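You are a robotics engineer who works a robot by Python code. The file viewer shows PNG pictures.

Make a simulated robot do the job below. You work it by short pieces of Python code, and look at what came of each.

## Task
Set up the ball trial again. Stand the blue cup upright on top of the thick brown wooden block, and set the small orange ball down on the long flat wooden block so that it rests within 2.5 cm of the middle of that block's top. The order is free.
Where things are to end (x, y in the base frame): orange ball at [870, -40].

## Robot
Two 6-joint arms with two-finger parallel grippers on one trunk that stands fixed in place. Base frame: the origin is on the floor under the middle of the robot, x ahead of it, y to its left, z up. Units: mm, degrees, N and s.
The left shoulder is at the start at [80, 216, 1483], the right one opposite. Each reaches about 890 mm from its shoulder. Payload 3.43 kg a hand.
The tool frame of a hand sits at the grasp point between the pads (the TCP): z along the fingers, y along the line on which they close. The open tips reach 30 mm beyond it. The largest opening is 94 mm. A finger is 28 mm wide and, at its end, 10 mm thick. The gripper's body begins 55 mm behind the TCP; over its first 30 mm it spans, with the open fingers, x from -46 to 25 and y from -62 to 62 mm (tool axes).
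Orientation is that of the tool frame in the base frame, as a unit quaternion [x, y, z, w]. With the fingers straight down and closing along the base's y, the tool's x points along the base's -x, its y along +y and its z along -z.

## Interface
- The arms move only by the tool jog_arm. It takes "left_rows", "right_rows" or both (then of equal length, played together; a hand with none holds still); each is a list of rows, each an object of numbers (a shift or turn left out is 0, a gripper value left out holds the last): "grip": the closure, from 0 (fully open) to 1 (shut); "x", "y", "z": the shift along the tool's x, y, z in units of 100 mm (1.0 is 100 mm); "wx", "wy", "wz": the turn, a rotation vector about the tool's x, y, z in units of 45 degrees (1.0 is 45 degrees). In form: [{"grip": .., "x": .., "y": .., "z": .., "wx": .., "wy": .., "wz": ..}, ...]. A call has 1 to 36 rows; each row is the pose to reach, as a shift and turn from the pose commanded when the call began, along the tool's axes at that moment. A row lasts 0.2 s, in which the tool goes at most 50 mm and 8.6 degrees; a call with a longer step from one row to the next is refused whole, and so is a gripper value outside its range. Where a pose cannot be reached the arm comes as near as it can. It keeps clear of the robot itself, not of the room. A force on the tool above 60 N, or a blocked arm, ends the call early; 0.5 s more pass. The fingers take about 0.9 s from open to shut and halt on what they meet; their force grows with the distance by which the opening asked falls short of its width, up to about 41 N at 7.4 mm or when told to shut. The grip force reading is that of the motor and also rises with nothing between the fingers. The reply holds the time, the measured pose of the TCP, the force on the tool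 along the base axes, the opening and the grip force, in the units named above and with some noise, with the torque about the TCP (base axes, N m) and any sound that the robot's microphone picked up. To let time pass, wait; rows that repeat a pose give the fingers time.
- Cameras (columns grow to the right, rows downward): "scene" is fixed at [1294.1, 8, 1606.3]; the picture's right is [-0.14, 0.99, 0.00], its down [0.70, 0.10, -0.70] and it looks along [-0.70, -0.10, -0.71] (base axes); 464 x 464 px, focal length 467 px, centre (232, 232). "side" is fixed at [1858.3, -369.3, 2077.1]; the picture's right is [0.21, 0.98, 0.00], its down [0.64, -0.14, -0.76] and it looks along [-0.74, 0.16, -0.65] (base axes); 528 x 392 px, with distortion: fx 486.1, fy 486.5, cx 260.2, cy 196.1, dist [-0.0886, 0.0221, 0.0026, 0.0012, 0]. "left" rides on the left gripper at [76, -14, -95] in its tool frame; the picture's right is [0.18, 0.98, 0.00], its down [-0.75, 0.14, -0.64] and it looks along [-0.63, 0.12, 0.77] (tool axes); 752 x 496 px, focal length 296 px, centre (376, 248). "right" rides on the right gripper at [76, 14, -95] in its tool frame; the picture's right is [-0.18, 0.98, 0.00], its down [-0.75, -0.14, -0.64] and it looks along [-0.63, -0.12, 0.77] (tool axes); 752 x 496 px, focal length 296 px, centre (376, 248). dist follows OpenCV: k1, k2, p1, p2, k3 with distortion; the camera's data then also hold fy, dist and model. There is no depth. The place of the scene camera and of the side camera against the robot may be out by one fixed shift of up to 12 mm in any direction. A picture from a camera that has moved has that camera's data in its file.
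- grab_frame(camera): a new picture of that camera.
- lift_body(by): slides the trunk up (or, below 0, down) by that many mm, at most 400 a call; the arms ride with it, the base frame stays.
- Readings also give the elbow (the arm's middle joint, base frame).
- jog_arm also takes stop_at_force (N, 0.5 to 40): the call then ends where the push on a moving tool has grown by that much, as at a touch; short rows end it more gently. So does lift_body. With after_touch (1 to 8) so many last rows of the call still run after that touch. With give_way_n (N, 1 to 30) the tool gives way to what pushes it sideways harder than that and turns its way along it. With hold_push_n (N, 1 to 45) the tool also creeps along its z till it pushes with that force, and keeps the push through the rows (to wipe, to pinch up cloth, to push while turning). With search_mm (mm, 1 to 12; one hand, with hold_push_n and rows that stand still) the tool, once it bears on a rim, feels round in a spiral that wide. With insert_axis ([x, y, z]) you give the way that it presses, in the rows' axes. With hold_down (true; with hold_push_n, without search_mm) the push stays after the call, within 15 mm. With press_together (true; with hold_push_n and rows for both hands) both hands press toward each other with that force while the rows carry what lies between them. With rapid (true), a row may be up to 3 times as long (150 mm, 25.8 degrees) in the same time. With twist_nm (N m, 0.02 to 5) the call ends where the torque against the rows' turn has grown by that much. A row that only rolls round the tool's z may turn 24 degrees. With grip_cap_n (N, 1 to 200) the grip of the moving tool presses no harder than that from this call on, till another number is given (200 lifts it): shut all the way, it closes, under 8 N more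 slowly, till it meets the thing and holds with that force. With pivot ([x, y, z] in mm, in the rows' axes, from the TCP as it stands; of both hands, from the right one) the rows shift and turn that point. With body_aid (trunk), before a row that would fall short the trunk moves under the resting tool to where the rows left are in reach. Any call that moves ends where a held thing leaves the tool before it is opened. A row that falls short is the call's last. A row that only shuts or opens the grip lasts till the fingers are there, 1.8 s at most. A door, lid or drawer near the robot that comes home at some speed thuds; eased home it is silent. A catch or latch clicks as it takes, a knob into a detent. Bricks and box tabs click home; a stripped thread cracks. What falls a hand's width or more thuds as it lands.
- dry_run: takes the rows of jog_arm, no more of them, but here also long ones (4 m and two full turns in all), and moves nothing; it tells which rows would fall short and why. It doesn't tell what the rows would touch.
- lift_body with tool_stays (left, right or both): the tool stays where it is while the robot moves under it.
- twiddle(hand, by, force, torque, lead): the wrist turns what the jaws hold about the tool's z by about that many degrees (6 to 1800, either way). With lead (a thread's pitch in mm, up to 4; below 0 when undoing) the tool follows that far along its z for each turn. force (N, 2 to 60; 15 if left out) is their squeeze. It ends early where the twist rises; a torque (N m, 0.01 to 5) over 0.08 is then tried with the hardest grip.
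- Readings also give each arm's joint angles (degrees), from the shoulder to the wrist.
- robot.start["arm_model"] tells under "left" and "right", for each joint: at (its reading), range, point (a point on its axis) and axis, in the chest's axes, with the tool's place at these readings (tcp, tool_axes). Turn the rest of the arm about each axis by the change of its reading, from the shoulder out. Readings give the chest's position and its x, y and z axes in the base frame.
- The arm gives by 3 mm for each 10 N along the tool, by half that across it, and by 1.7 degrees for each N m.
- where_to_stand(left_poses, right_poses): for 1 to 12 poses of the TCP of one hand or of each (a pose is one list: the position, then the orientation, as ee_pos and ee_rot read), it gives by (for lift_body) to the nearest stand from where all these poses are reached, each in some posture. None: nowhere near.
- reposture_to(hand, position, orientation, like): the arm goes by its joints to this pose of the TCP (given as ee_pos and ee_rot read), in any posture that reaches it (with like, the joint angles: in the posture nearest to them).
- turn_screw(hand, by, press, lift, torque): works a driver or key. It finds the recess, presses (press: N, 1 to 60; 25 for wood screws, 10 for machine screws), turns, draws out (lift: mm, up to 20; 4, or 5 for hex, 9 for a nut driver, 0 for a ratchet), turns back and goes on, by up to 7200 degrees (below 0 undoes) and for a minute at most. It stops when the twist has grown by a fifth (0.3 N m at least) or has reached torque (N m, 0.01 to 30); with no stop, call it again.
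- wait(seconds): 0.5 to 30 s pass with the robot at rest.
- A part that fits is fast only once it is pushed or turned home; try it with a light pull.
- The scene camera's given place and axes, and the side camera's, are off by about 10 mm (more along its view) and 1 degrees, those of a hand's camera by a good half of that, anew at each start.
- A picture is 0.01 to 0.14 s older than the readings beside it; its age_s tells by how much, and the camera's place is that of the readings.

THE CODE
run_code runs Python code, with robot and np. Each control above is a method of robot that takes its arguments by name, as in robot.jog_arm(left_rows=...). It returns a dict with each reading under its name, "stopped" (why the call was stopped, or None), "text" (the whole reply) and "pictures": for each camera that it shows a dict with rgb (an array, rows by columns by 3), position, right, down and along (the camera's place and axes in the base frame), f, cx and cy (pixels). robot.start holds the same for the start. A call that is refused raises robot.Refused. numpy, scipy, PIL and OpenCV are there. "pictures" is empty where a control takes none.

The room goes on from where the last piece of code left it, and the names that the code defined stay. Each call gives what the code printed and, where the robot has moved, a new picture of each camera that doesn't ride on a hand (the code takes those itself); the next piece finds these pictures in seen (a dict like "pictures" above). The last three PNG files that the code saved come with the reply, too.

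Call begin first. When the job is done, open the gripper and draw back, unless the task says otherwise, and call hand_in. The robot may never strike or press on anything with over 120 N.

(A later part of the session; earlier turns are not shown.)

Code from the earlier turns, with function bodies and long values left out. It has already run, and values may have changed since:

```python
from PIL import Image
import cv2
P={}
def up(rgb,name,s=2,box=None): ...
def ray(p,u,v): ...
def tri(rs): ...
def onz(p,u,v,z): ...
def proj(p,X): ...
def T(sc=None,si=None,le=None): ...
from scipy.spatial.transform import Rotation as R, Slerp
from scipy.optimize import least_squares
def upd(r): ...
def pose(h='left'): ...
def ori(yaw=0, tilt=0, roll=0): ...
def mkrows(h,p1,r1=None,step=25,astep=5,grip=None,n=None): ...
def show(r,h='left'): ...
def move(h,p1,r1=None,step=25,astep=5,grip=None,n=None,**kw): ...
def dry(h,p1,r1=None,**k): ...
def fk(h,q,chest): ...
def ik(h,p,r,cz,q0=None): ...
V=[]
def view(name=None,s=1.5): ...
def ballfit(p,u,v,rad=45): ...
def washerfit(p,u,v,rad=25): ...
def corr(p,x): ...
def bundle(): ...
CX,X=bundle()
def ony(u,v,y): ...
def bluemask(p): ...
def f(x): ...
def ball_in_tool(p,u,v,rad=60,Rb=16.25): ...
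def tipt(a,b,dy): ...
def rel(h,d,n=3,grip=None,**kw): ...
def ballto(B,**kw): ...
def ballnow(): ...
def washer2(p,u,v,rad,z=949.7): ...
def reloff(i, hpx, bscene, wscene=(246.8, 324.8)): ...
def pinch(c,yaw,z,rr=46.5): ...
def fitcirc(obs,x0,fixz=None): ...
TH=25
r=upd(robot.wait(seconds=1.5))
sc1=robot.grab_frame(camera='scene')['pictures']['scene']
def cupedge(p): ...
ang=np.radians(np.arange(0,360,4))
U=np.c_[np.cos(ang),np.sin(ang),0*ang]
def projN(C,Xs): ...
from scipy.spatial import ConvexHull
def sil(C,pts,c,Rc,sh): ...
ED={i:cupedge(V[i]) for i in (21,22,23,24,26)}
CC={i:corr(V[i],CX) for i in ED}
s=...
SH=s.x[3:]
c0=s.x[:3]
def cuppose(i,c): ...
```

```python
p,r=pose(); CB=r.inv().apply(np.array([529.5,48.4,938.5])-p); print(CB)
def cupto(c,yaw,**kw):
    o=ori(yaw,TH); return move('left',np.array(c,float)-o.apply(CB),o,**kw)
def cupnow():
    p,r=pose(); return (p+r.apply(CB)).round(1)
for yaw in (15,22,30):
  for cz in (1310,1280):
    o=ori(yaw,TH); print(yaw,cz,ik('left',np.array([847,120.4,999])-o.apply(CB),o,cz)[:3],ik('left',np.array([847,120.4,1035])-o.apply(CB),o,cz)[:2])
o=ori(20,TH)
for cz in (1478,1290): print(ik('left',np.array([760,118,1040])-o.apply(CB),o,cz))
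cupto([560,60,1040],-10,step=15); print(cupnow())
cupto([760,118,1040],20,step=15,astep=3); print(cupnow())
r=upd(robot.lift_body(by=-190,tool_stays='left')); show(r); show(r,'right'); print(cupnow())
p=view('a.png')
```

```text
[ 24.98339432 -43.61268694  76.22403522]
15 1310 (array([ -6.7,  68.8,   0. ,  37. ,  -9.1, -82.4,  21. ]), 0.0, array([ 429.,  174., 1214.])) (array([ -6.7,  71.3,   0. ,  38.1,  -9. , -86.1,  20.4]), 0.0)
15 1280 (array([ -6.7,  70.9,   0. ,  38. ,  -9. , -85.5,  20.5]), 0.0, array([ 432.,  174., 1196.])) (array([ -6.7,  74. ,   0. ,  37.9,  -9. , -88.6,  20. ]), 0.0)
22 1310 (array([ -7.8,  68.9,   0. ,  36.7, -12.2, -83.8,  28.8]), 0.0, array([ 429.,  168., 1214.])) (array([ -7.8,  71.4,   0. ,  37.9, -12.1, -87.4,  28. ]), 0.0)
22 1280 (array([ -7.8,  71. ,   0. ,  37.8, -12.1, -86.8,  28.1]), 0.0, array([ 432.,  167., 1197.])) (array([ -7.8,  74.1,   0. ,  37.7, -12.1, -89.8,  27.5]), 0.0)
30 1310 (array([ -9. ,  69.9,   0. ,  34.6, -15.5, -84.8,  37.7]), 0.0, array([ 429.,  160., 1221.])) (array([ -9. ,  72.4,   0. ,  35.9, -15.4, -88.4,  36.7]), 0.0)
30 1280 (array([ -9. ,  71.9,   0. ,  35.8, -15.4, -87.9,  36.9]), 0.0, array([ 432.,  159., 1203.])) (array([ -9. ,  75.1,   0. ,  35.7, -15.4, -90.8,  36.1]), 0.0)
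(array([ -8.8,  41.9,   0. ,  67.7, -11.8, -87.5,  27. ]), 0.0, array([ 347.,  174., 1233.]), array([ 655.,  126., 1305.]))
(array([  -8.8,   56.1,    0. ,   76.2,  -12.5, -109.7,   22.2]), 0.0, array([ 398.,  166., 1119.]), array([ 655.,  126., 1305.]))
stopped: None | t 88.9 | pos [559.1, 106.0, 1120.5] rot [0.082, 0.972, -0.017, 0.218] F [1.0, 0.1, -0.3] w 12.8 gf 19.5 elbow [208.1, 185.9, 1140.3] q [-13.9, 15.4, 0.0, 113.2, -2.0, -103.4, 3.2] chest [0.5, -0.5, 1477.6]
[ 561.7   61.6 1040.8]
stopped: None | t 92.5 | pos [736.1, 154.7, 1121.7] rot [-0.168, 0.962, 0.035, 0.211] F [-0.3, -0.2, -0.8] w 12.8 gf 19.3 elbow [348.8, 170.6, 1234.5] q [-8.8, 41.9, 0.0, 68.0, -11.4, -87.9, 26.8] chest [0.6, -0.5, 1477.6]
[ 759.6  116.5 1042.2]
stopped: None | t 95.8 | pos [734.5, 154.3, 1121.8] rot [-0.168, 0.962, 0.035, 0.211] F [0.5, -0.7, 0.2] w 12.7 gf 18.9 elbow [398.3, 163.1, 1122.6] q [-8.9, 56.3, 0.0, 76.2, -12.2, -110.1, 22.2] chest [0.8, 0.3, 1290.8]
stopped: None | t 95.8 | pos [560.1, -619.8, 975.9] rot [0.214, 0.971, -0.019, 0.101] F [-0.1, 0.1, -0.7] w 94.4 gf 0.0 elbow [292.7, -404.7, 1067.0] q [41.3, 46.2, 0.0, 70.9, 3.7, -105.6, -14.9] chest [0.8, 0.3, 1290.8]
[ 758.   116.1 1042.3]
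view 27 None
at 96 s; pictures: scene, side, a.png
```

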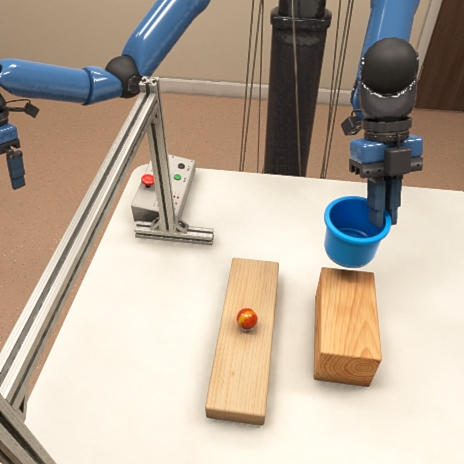

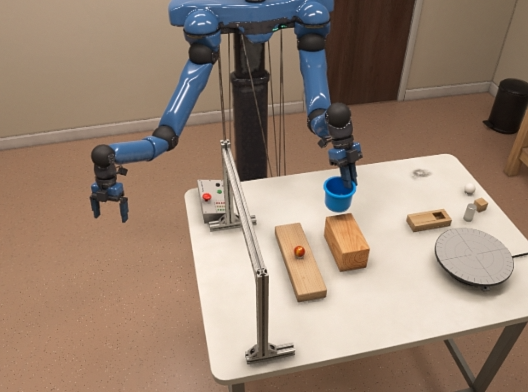

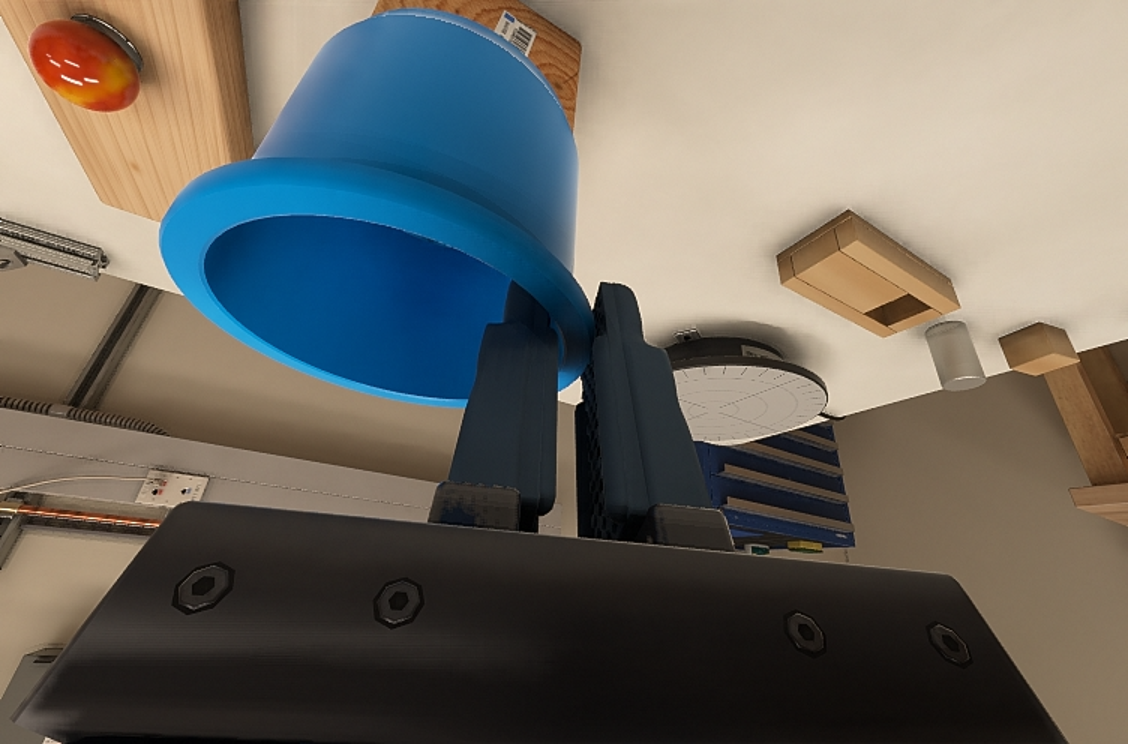

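```python
cupto([848,120.4,1030],20,step=12); print(cupnow())
cupto([848,120.4,1011],20,step=6,stop_at_force=4); print(cupnow())
r=upd(robot.wait(seconds=0.8)); print(r['left_mean force'],cupnow())
p=view('a.png'); cuppose(len(V)-1,cupnow())
sc1=robot.grab_frame(camera='scene')['pictures']['scene']; up(sc1['rgb'],'b.png',6,(285,220,425,400))
si1=robot.grab_frame(camera='side')['pictures']['side']; up(si1['rgb'],'c.png',8,(295,170,395,280))
```

```text
stopped: None | t 98.2 | pos [824.2, 158.7, 1107.3] rot [-0.171, 0.961, 0.037, 0.213] F [0.4, -1.1, -0.9] w 12.7 gf 19.3 elbow [432.3, 169.6, 1218.3] q [-7.5, 72.8, 0.0, 37.5, -11.3, -87.9, 25.9] chest [0.7, 0.4, 1290.8]
[ 848.2  120.9 1027.7]
stopped: None | t 99.4 | pos [824.0, 157.5, 1091.9] rot [-0.171, 0.961, 0.037, 0.213] F [0.5, 0.1, -0.7] w 12.7 gf 19.3 elbow [432.9, 169.5, 1214.8] q [-7.5, 71.8, 0.0, 36.8, -11.3, -86.2, 26.3] chest [0.7, 0.4, 1290.8]
[ 848.   119.7 1012.3]
[-0.08, 0.1, -0.52] [ 848.   119.7 1012.8]
view 28 None
28 [8.4900e+02 1.1830e+02 1.0116e+03 3.0000e-01 4.0000e-01] 1.11 139
at 100 s; pictures: scene, side, a.png, b.png, c.png
```

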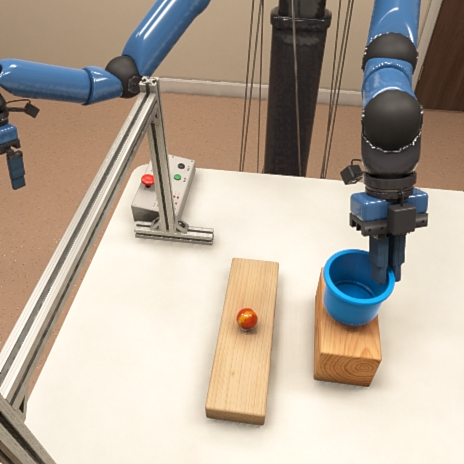

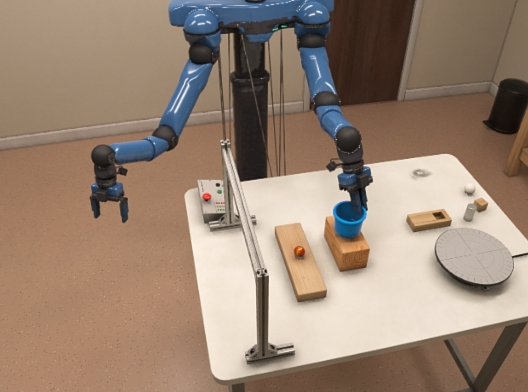

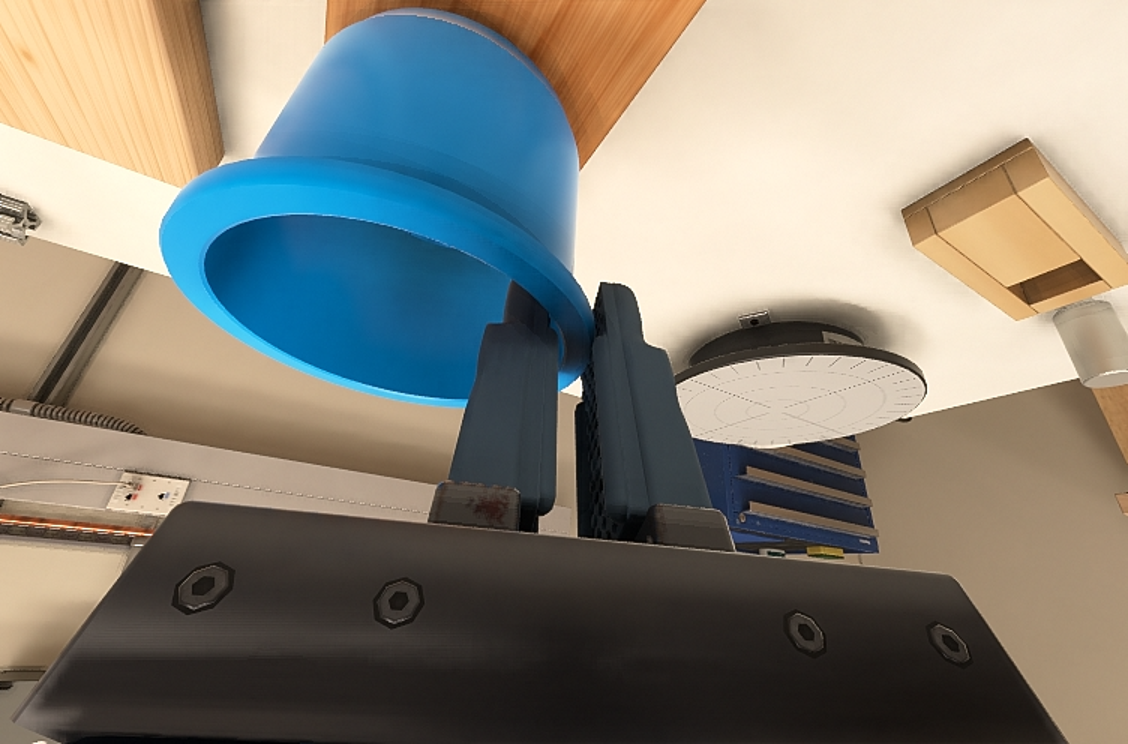

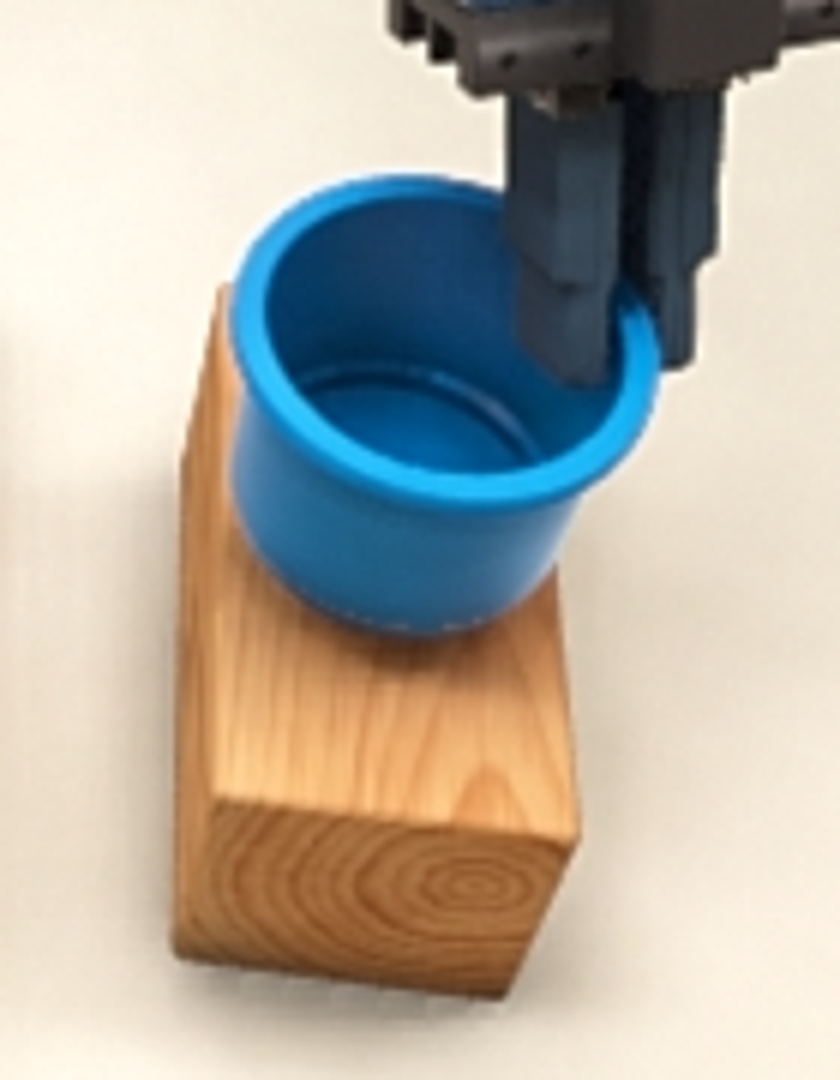

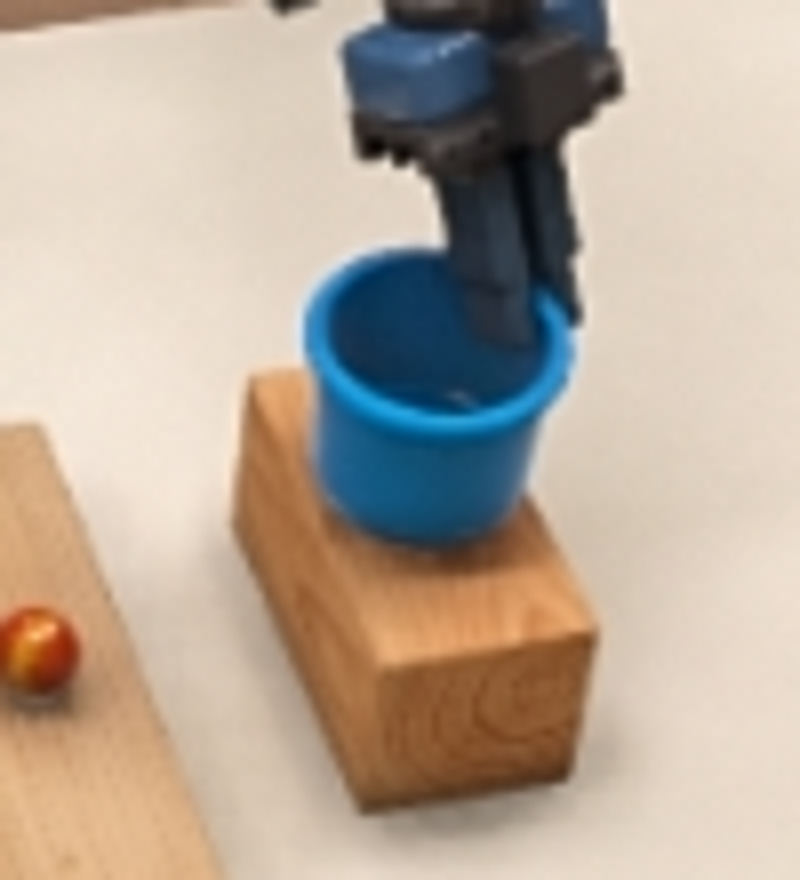

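```python
r=rel('left',[0,0.3,-18],n=18,stop_at_force=2.5); print(cupnow())
r=upd(robot.wait(seconds=0.8)); print(r['left_mean force'],r['left_torque'],cupnow())
p=view('a.png'); cuppose(len(V)-1,cupnow())
sc1=robot.grab_frame(camera='scene')['pictures']['scene']; up(sc1['rgb'],'b.png',6,(285,220,425,400))
```

```text
stopped: stopped in row 11 (left hand): the force on the tool changed by as much as was asked; the commanded pose now lies on the row's line, as far along as the tool got | t 103.0 | pos [823.2, 157.6, 1082.6] rot [-0.172, 0.961, 0.037, 0.214] F [0.7, -0.9, -0.3] w 12.7 gf 18.9 elbow [431.8, 170.5, 1207.9] q [-7.5, 70.9, 0.0, 36.9, -11.4, -85.4, 26.4] chest [0.6, 0.3, 1290.8]
[ 847.5  119.9 1003.1]
[0.02, -0.08, 0.52] [-0.01, 0.02, -0.01] [ 848.3  120.3 1003.9]
view 29 None
29 [8.4850e+02 1.1940e+02 1.0023e+03 2.0000e-01 3.0000e-01] 0.61 127
at 104 s; pictures: scene, side, a.png, b.png
```

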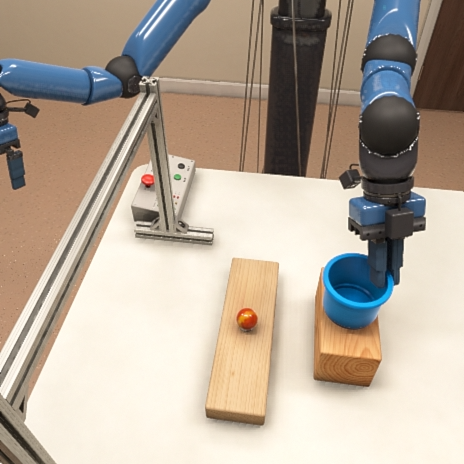

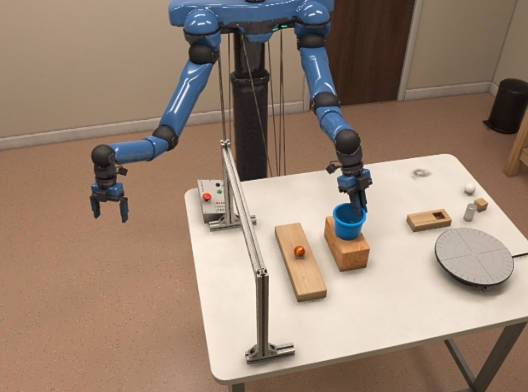

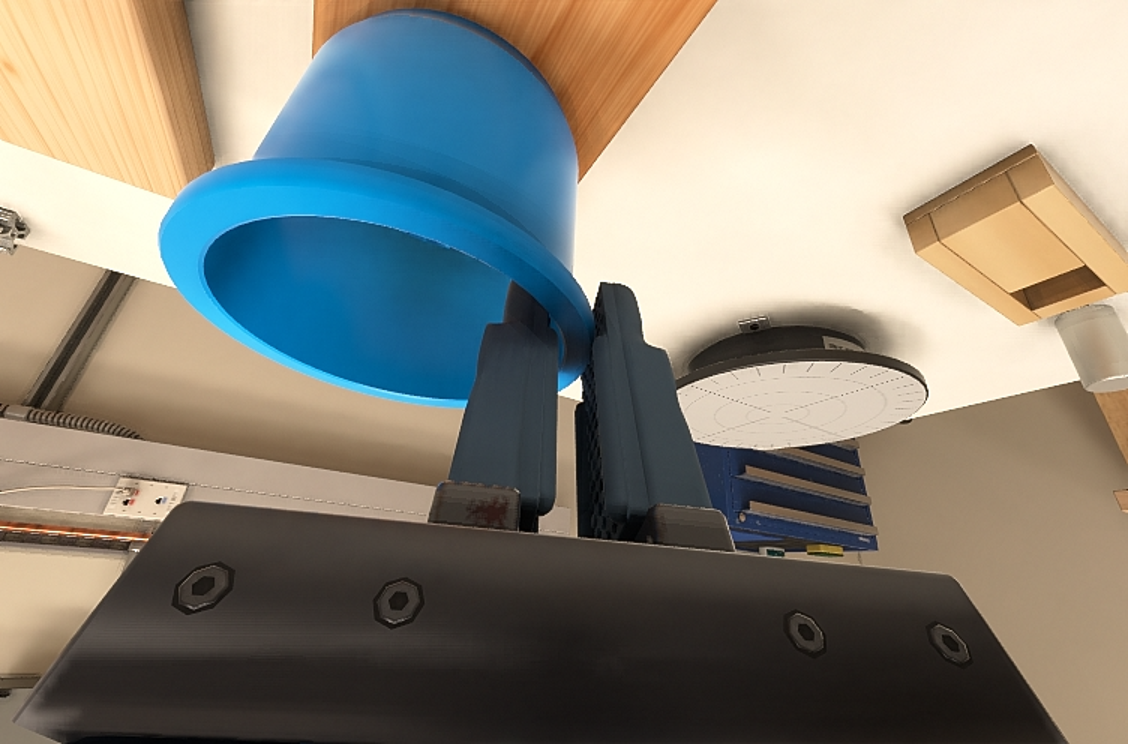

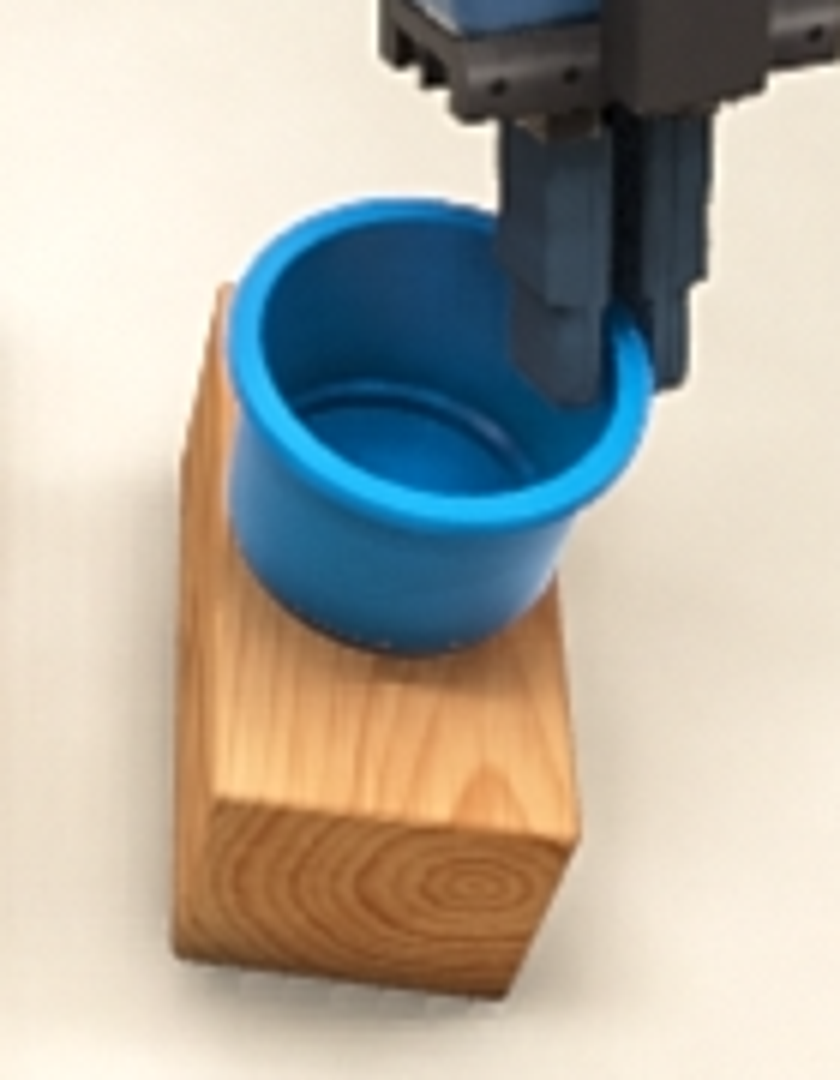

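```python
r=upd(robot.jog_arm(left_rows=[{'grip':g} for g in (0.88,0.86,0.84,0.81,0.77,0.72,0.66,0.6,0.57,0.57)])); show(r)
p=view('a.png')
if r['left_gripper_width']>35:
    rel('left',[0,0,55],n=10,stop_at_force=4)
    p=view('b.png')
```

```text
stopped: None | t 106.7 | pos [824.9, 159.5, 1083.1] rot [-0.169, 0.962, 0.04, 0.212] F [-0.2, -0.9, 0.4] w 40.3 gf 0.0 elbow [432.2, 168.0, 1208.3] q [-7.5, 71.4, 0.0, 36.1, -11.6, -85.2, 26.3] chest [0.6, 0.4, 1290.8]
view 30 None
stopped: None | t 109.4 | pos [824.5, 157.0, 1138.2] rot [-0.169, 0.962, 0.04, 0.212] F [0.1, 0.1, -0.5] w 40.3 gf 0.1 elbow [437.1, 169.9, 1236.7] q [-7.6, 76.0, 0.0, 36.3, -11.6, -89.9, 25.4] chest [0.6, 0.3, 1290.8]
view 31 None
at 109 s; pictures: scene, side, a.png, b.png
```

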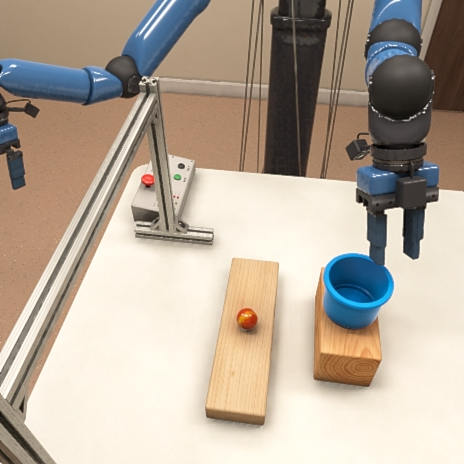

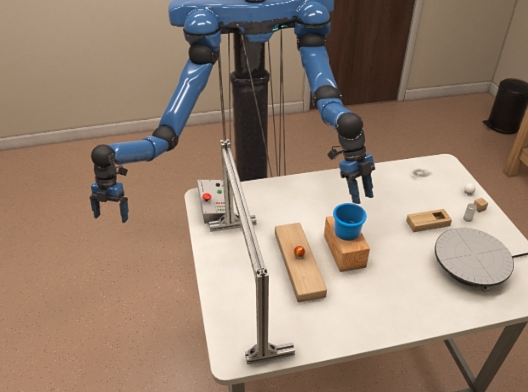

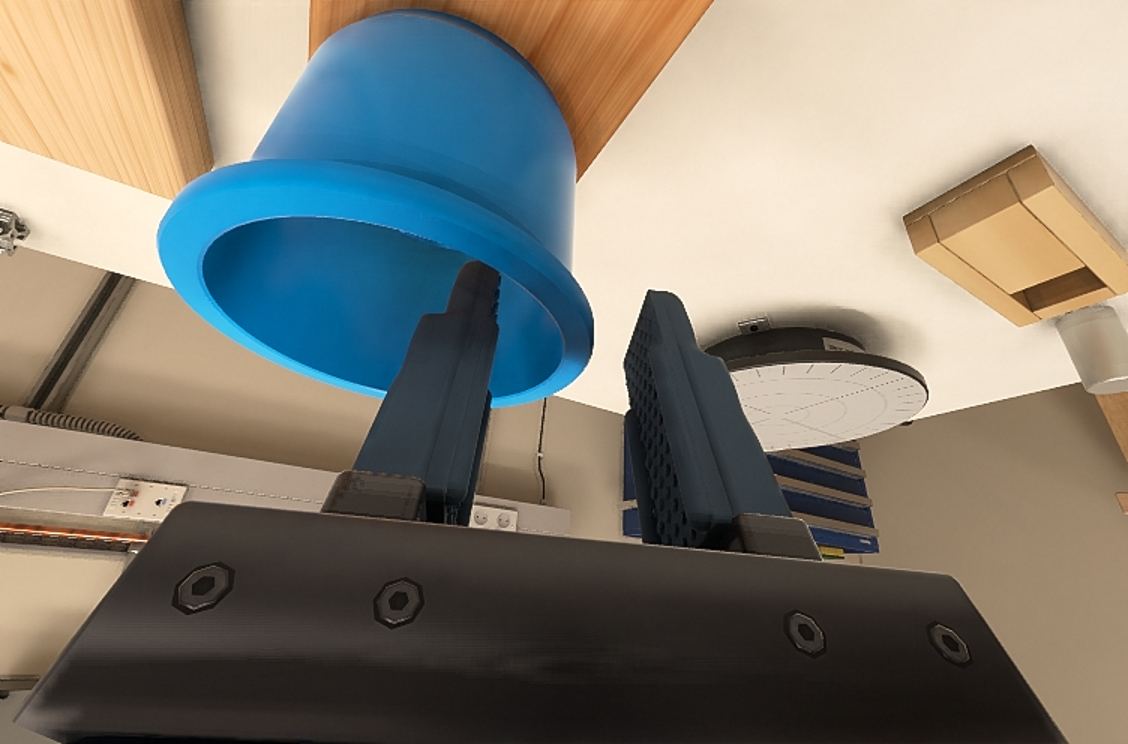

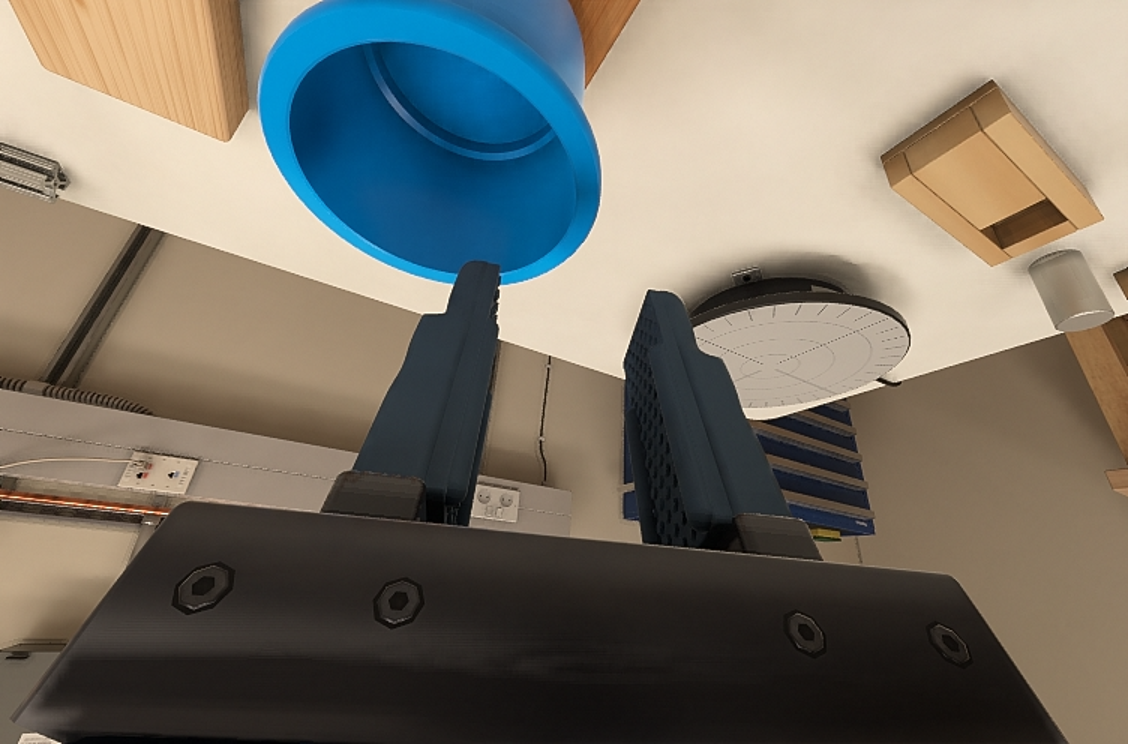

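```python
r=upd(robot.lift_body(by=80)); show(r)
r=upd(robot.lift_body(by=105,tool_stays='left')); show(r)
move('left',[660,130,1200],ori(-15,22),step=20,grip=0.0)
r=upd(robot.wait(seconds=5)); show(r)
p=view('a.png'); C=corr(p,CX)
q=proj(C,[870,-40,967]); c,a=ballfit(p,*q,rad=14); print('ball',q,c,onz(C,*c,967.5))
sc=robot.grab_frame(camera='scene')['pictures']['scene']; si=robot.grab_frame(camera='side')['pictures']['side']
Image.fromarray(np.hstack([P['scene']['rgb'][130:440,110:420],sc['rgb'][130:440,110:420]])).resize((1550,775),Image.BICUBIC).save('b.png')
Image.fromarray(np.vstack([P['side']['rgb'][130:380,170:528],si['rgb'][130:380,170:528]])).resize((895,1250),Image.BICUBIC).save('c.png')
```

```text
stopped: None | t 110.9 | pos [825.5, 158.0, 1217.0] rot [-0.17, 0.961, 0.04, 0.213] F [-0.6, 1.4, -1.1] w 40.3 gf 0.0 elbow [436.0, 168.7, 1318.1] q [-7.6, 76.0, 0.0, 36.2, -11.6, -89.8, 25.4] chest [0.7, -0.6, 1368.9]
stopped: None | t 113.1 | pos [825.4, 158.0, 1216.8] rot [-0.17, 0.961, 0.04, 0.213] F [-0.3, 0.3, 0.1] w 40.3 gf 0.2 elbow [426.7, 166.3, 1368.9] q [-7.6, 68.2, 0.0, 33.9, -11.8, -80.0, 27.5] chest [-0.2, -0.7, 1473.4]
stopped: None | t 115.9 | pos [658.9, 130.0, 1200.2] rot [0.131, 0.973, -0.026, 0.189] F [1.1, -0.2, 0.1] w 93.7 gf 0.1 elbow [326.5, 183.2, 1205.9] q [-7.3, 37.0, 0.0, 95.1, 3.3, -110.2, -6.2] chest [-0.4, -0.7, 1473.5]
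stopped: None | t 120.9 | pos [659.1, 130.0, 1200.4] rot [0.13, 0.973, -0.026, 0.189] F [-0.4, 1.0, 0.4] w 93.7 gf 0.2 elbow [326.5, 183.2, 1205.9] q [-7.3, 37.0, 0.0, 95.0, 3.3, -110.2, -6.2] chest [-0.5, -0.7, 1473.5]
view 32 None
ball [285.54994003 175.58404073] [285.50704612 176.34155957] [871.  -40.3 967.5]
at 121 s; pictures: scene, side, a.png, b.png, c.png
```

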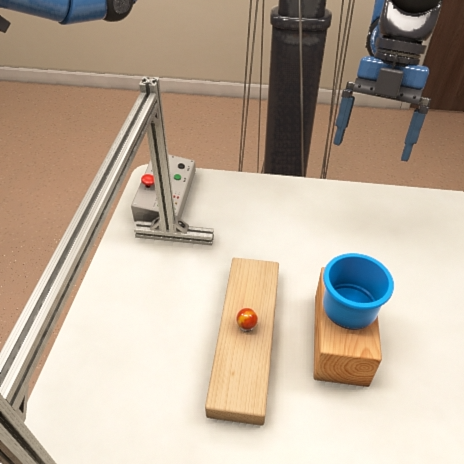

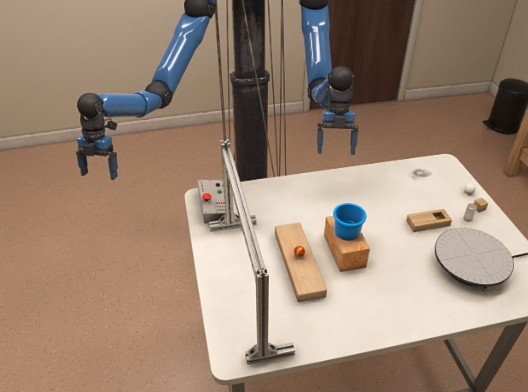

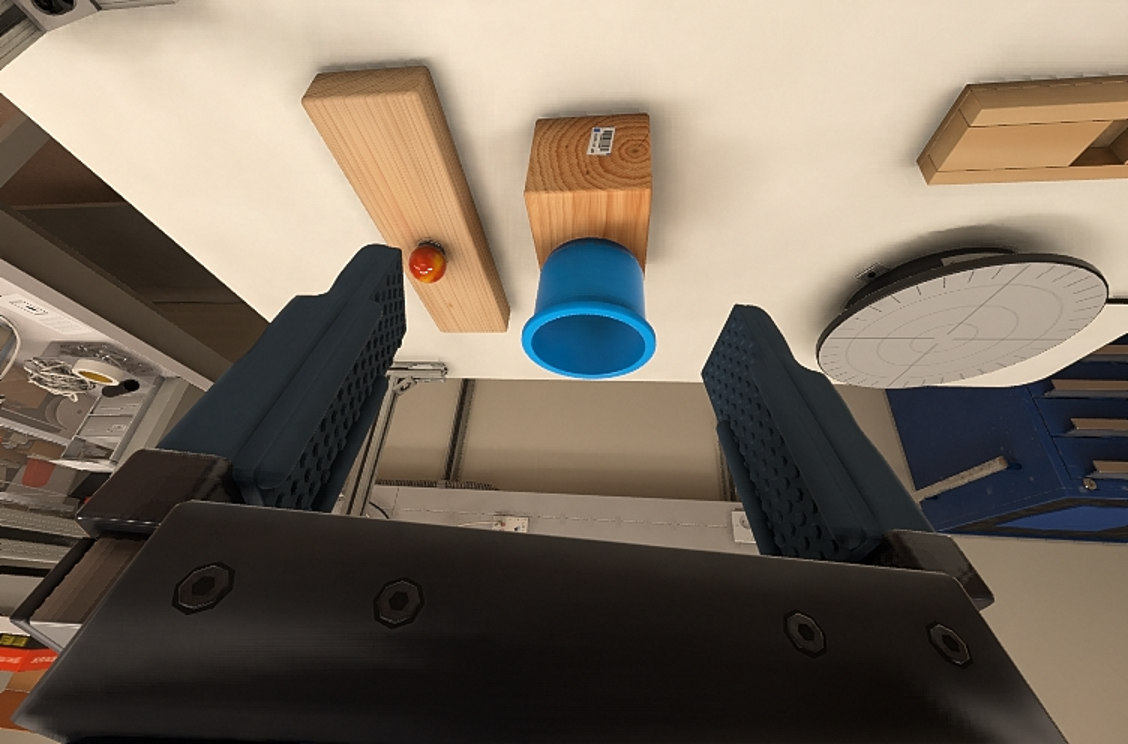

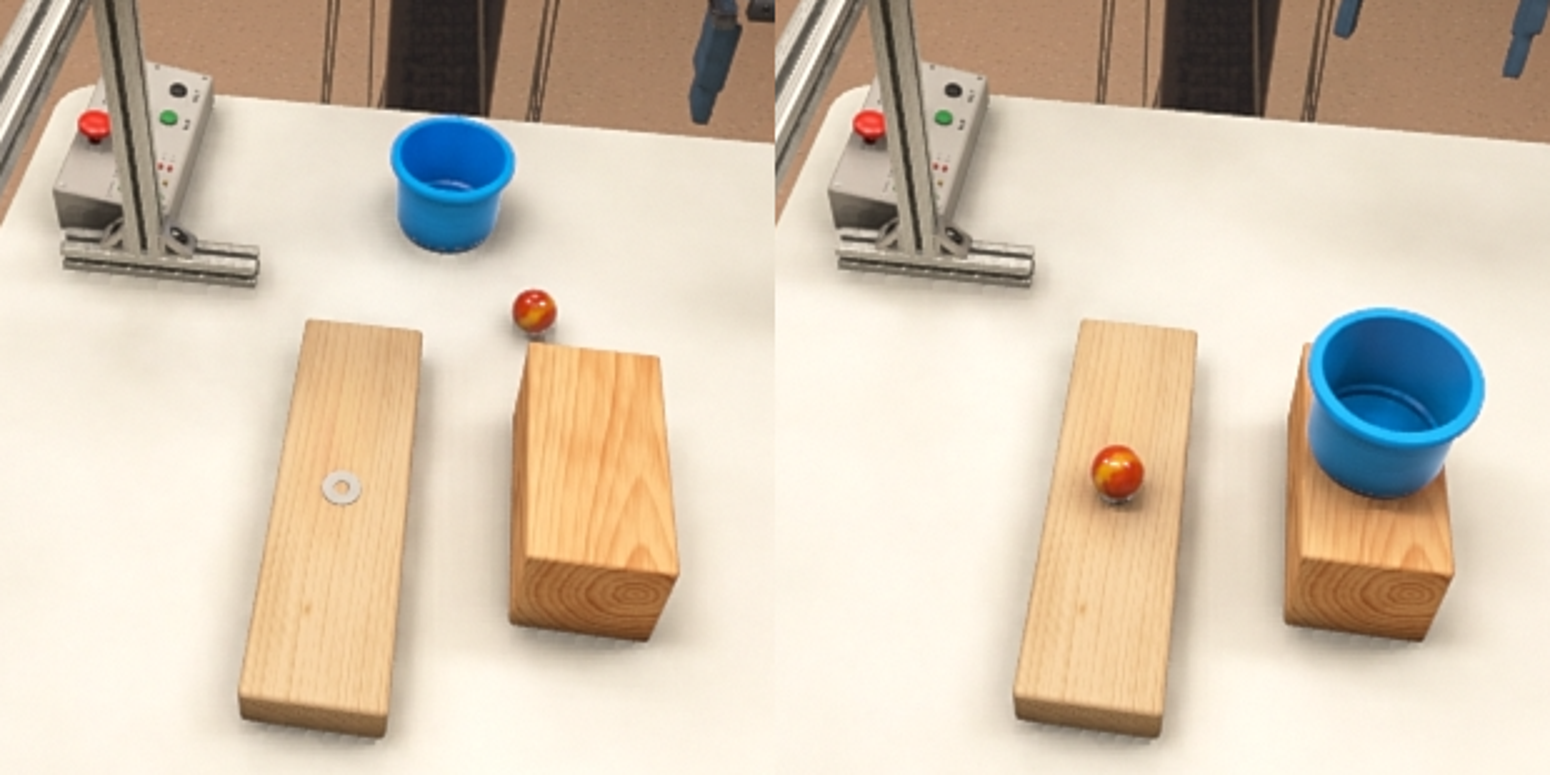

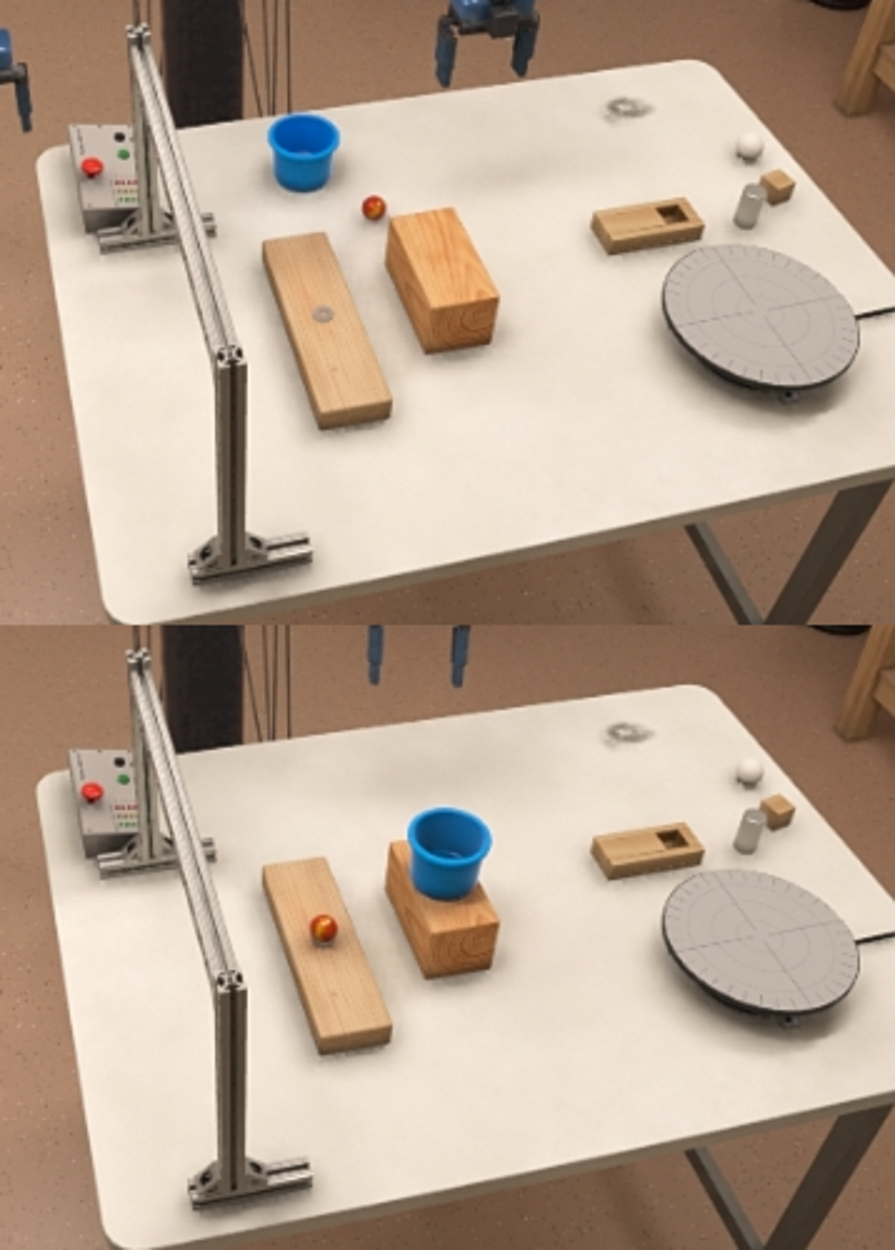

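Request:
hand_in()

```text
Handed in.
```

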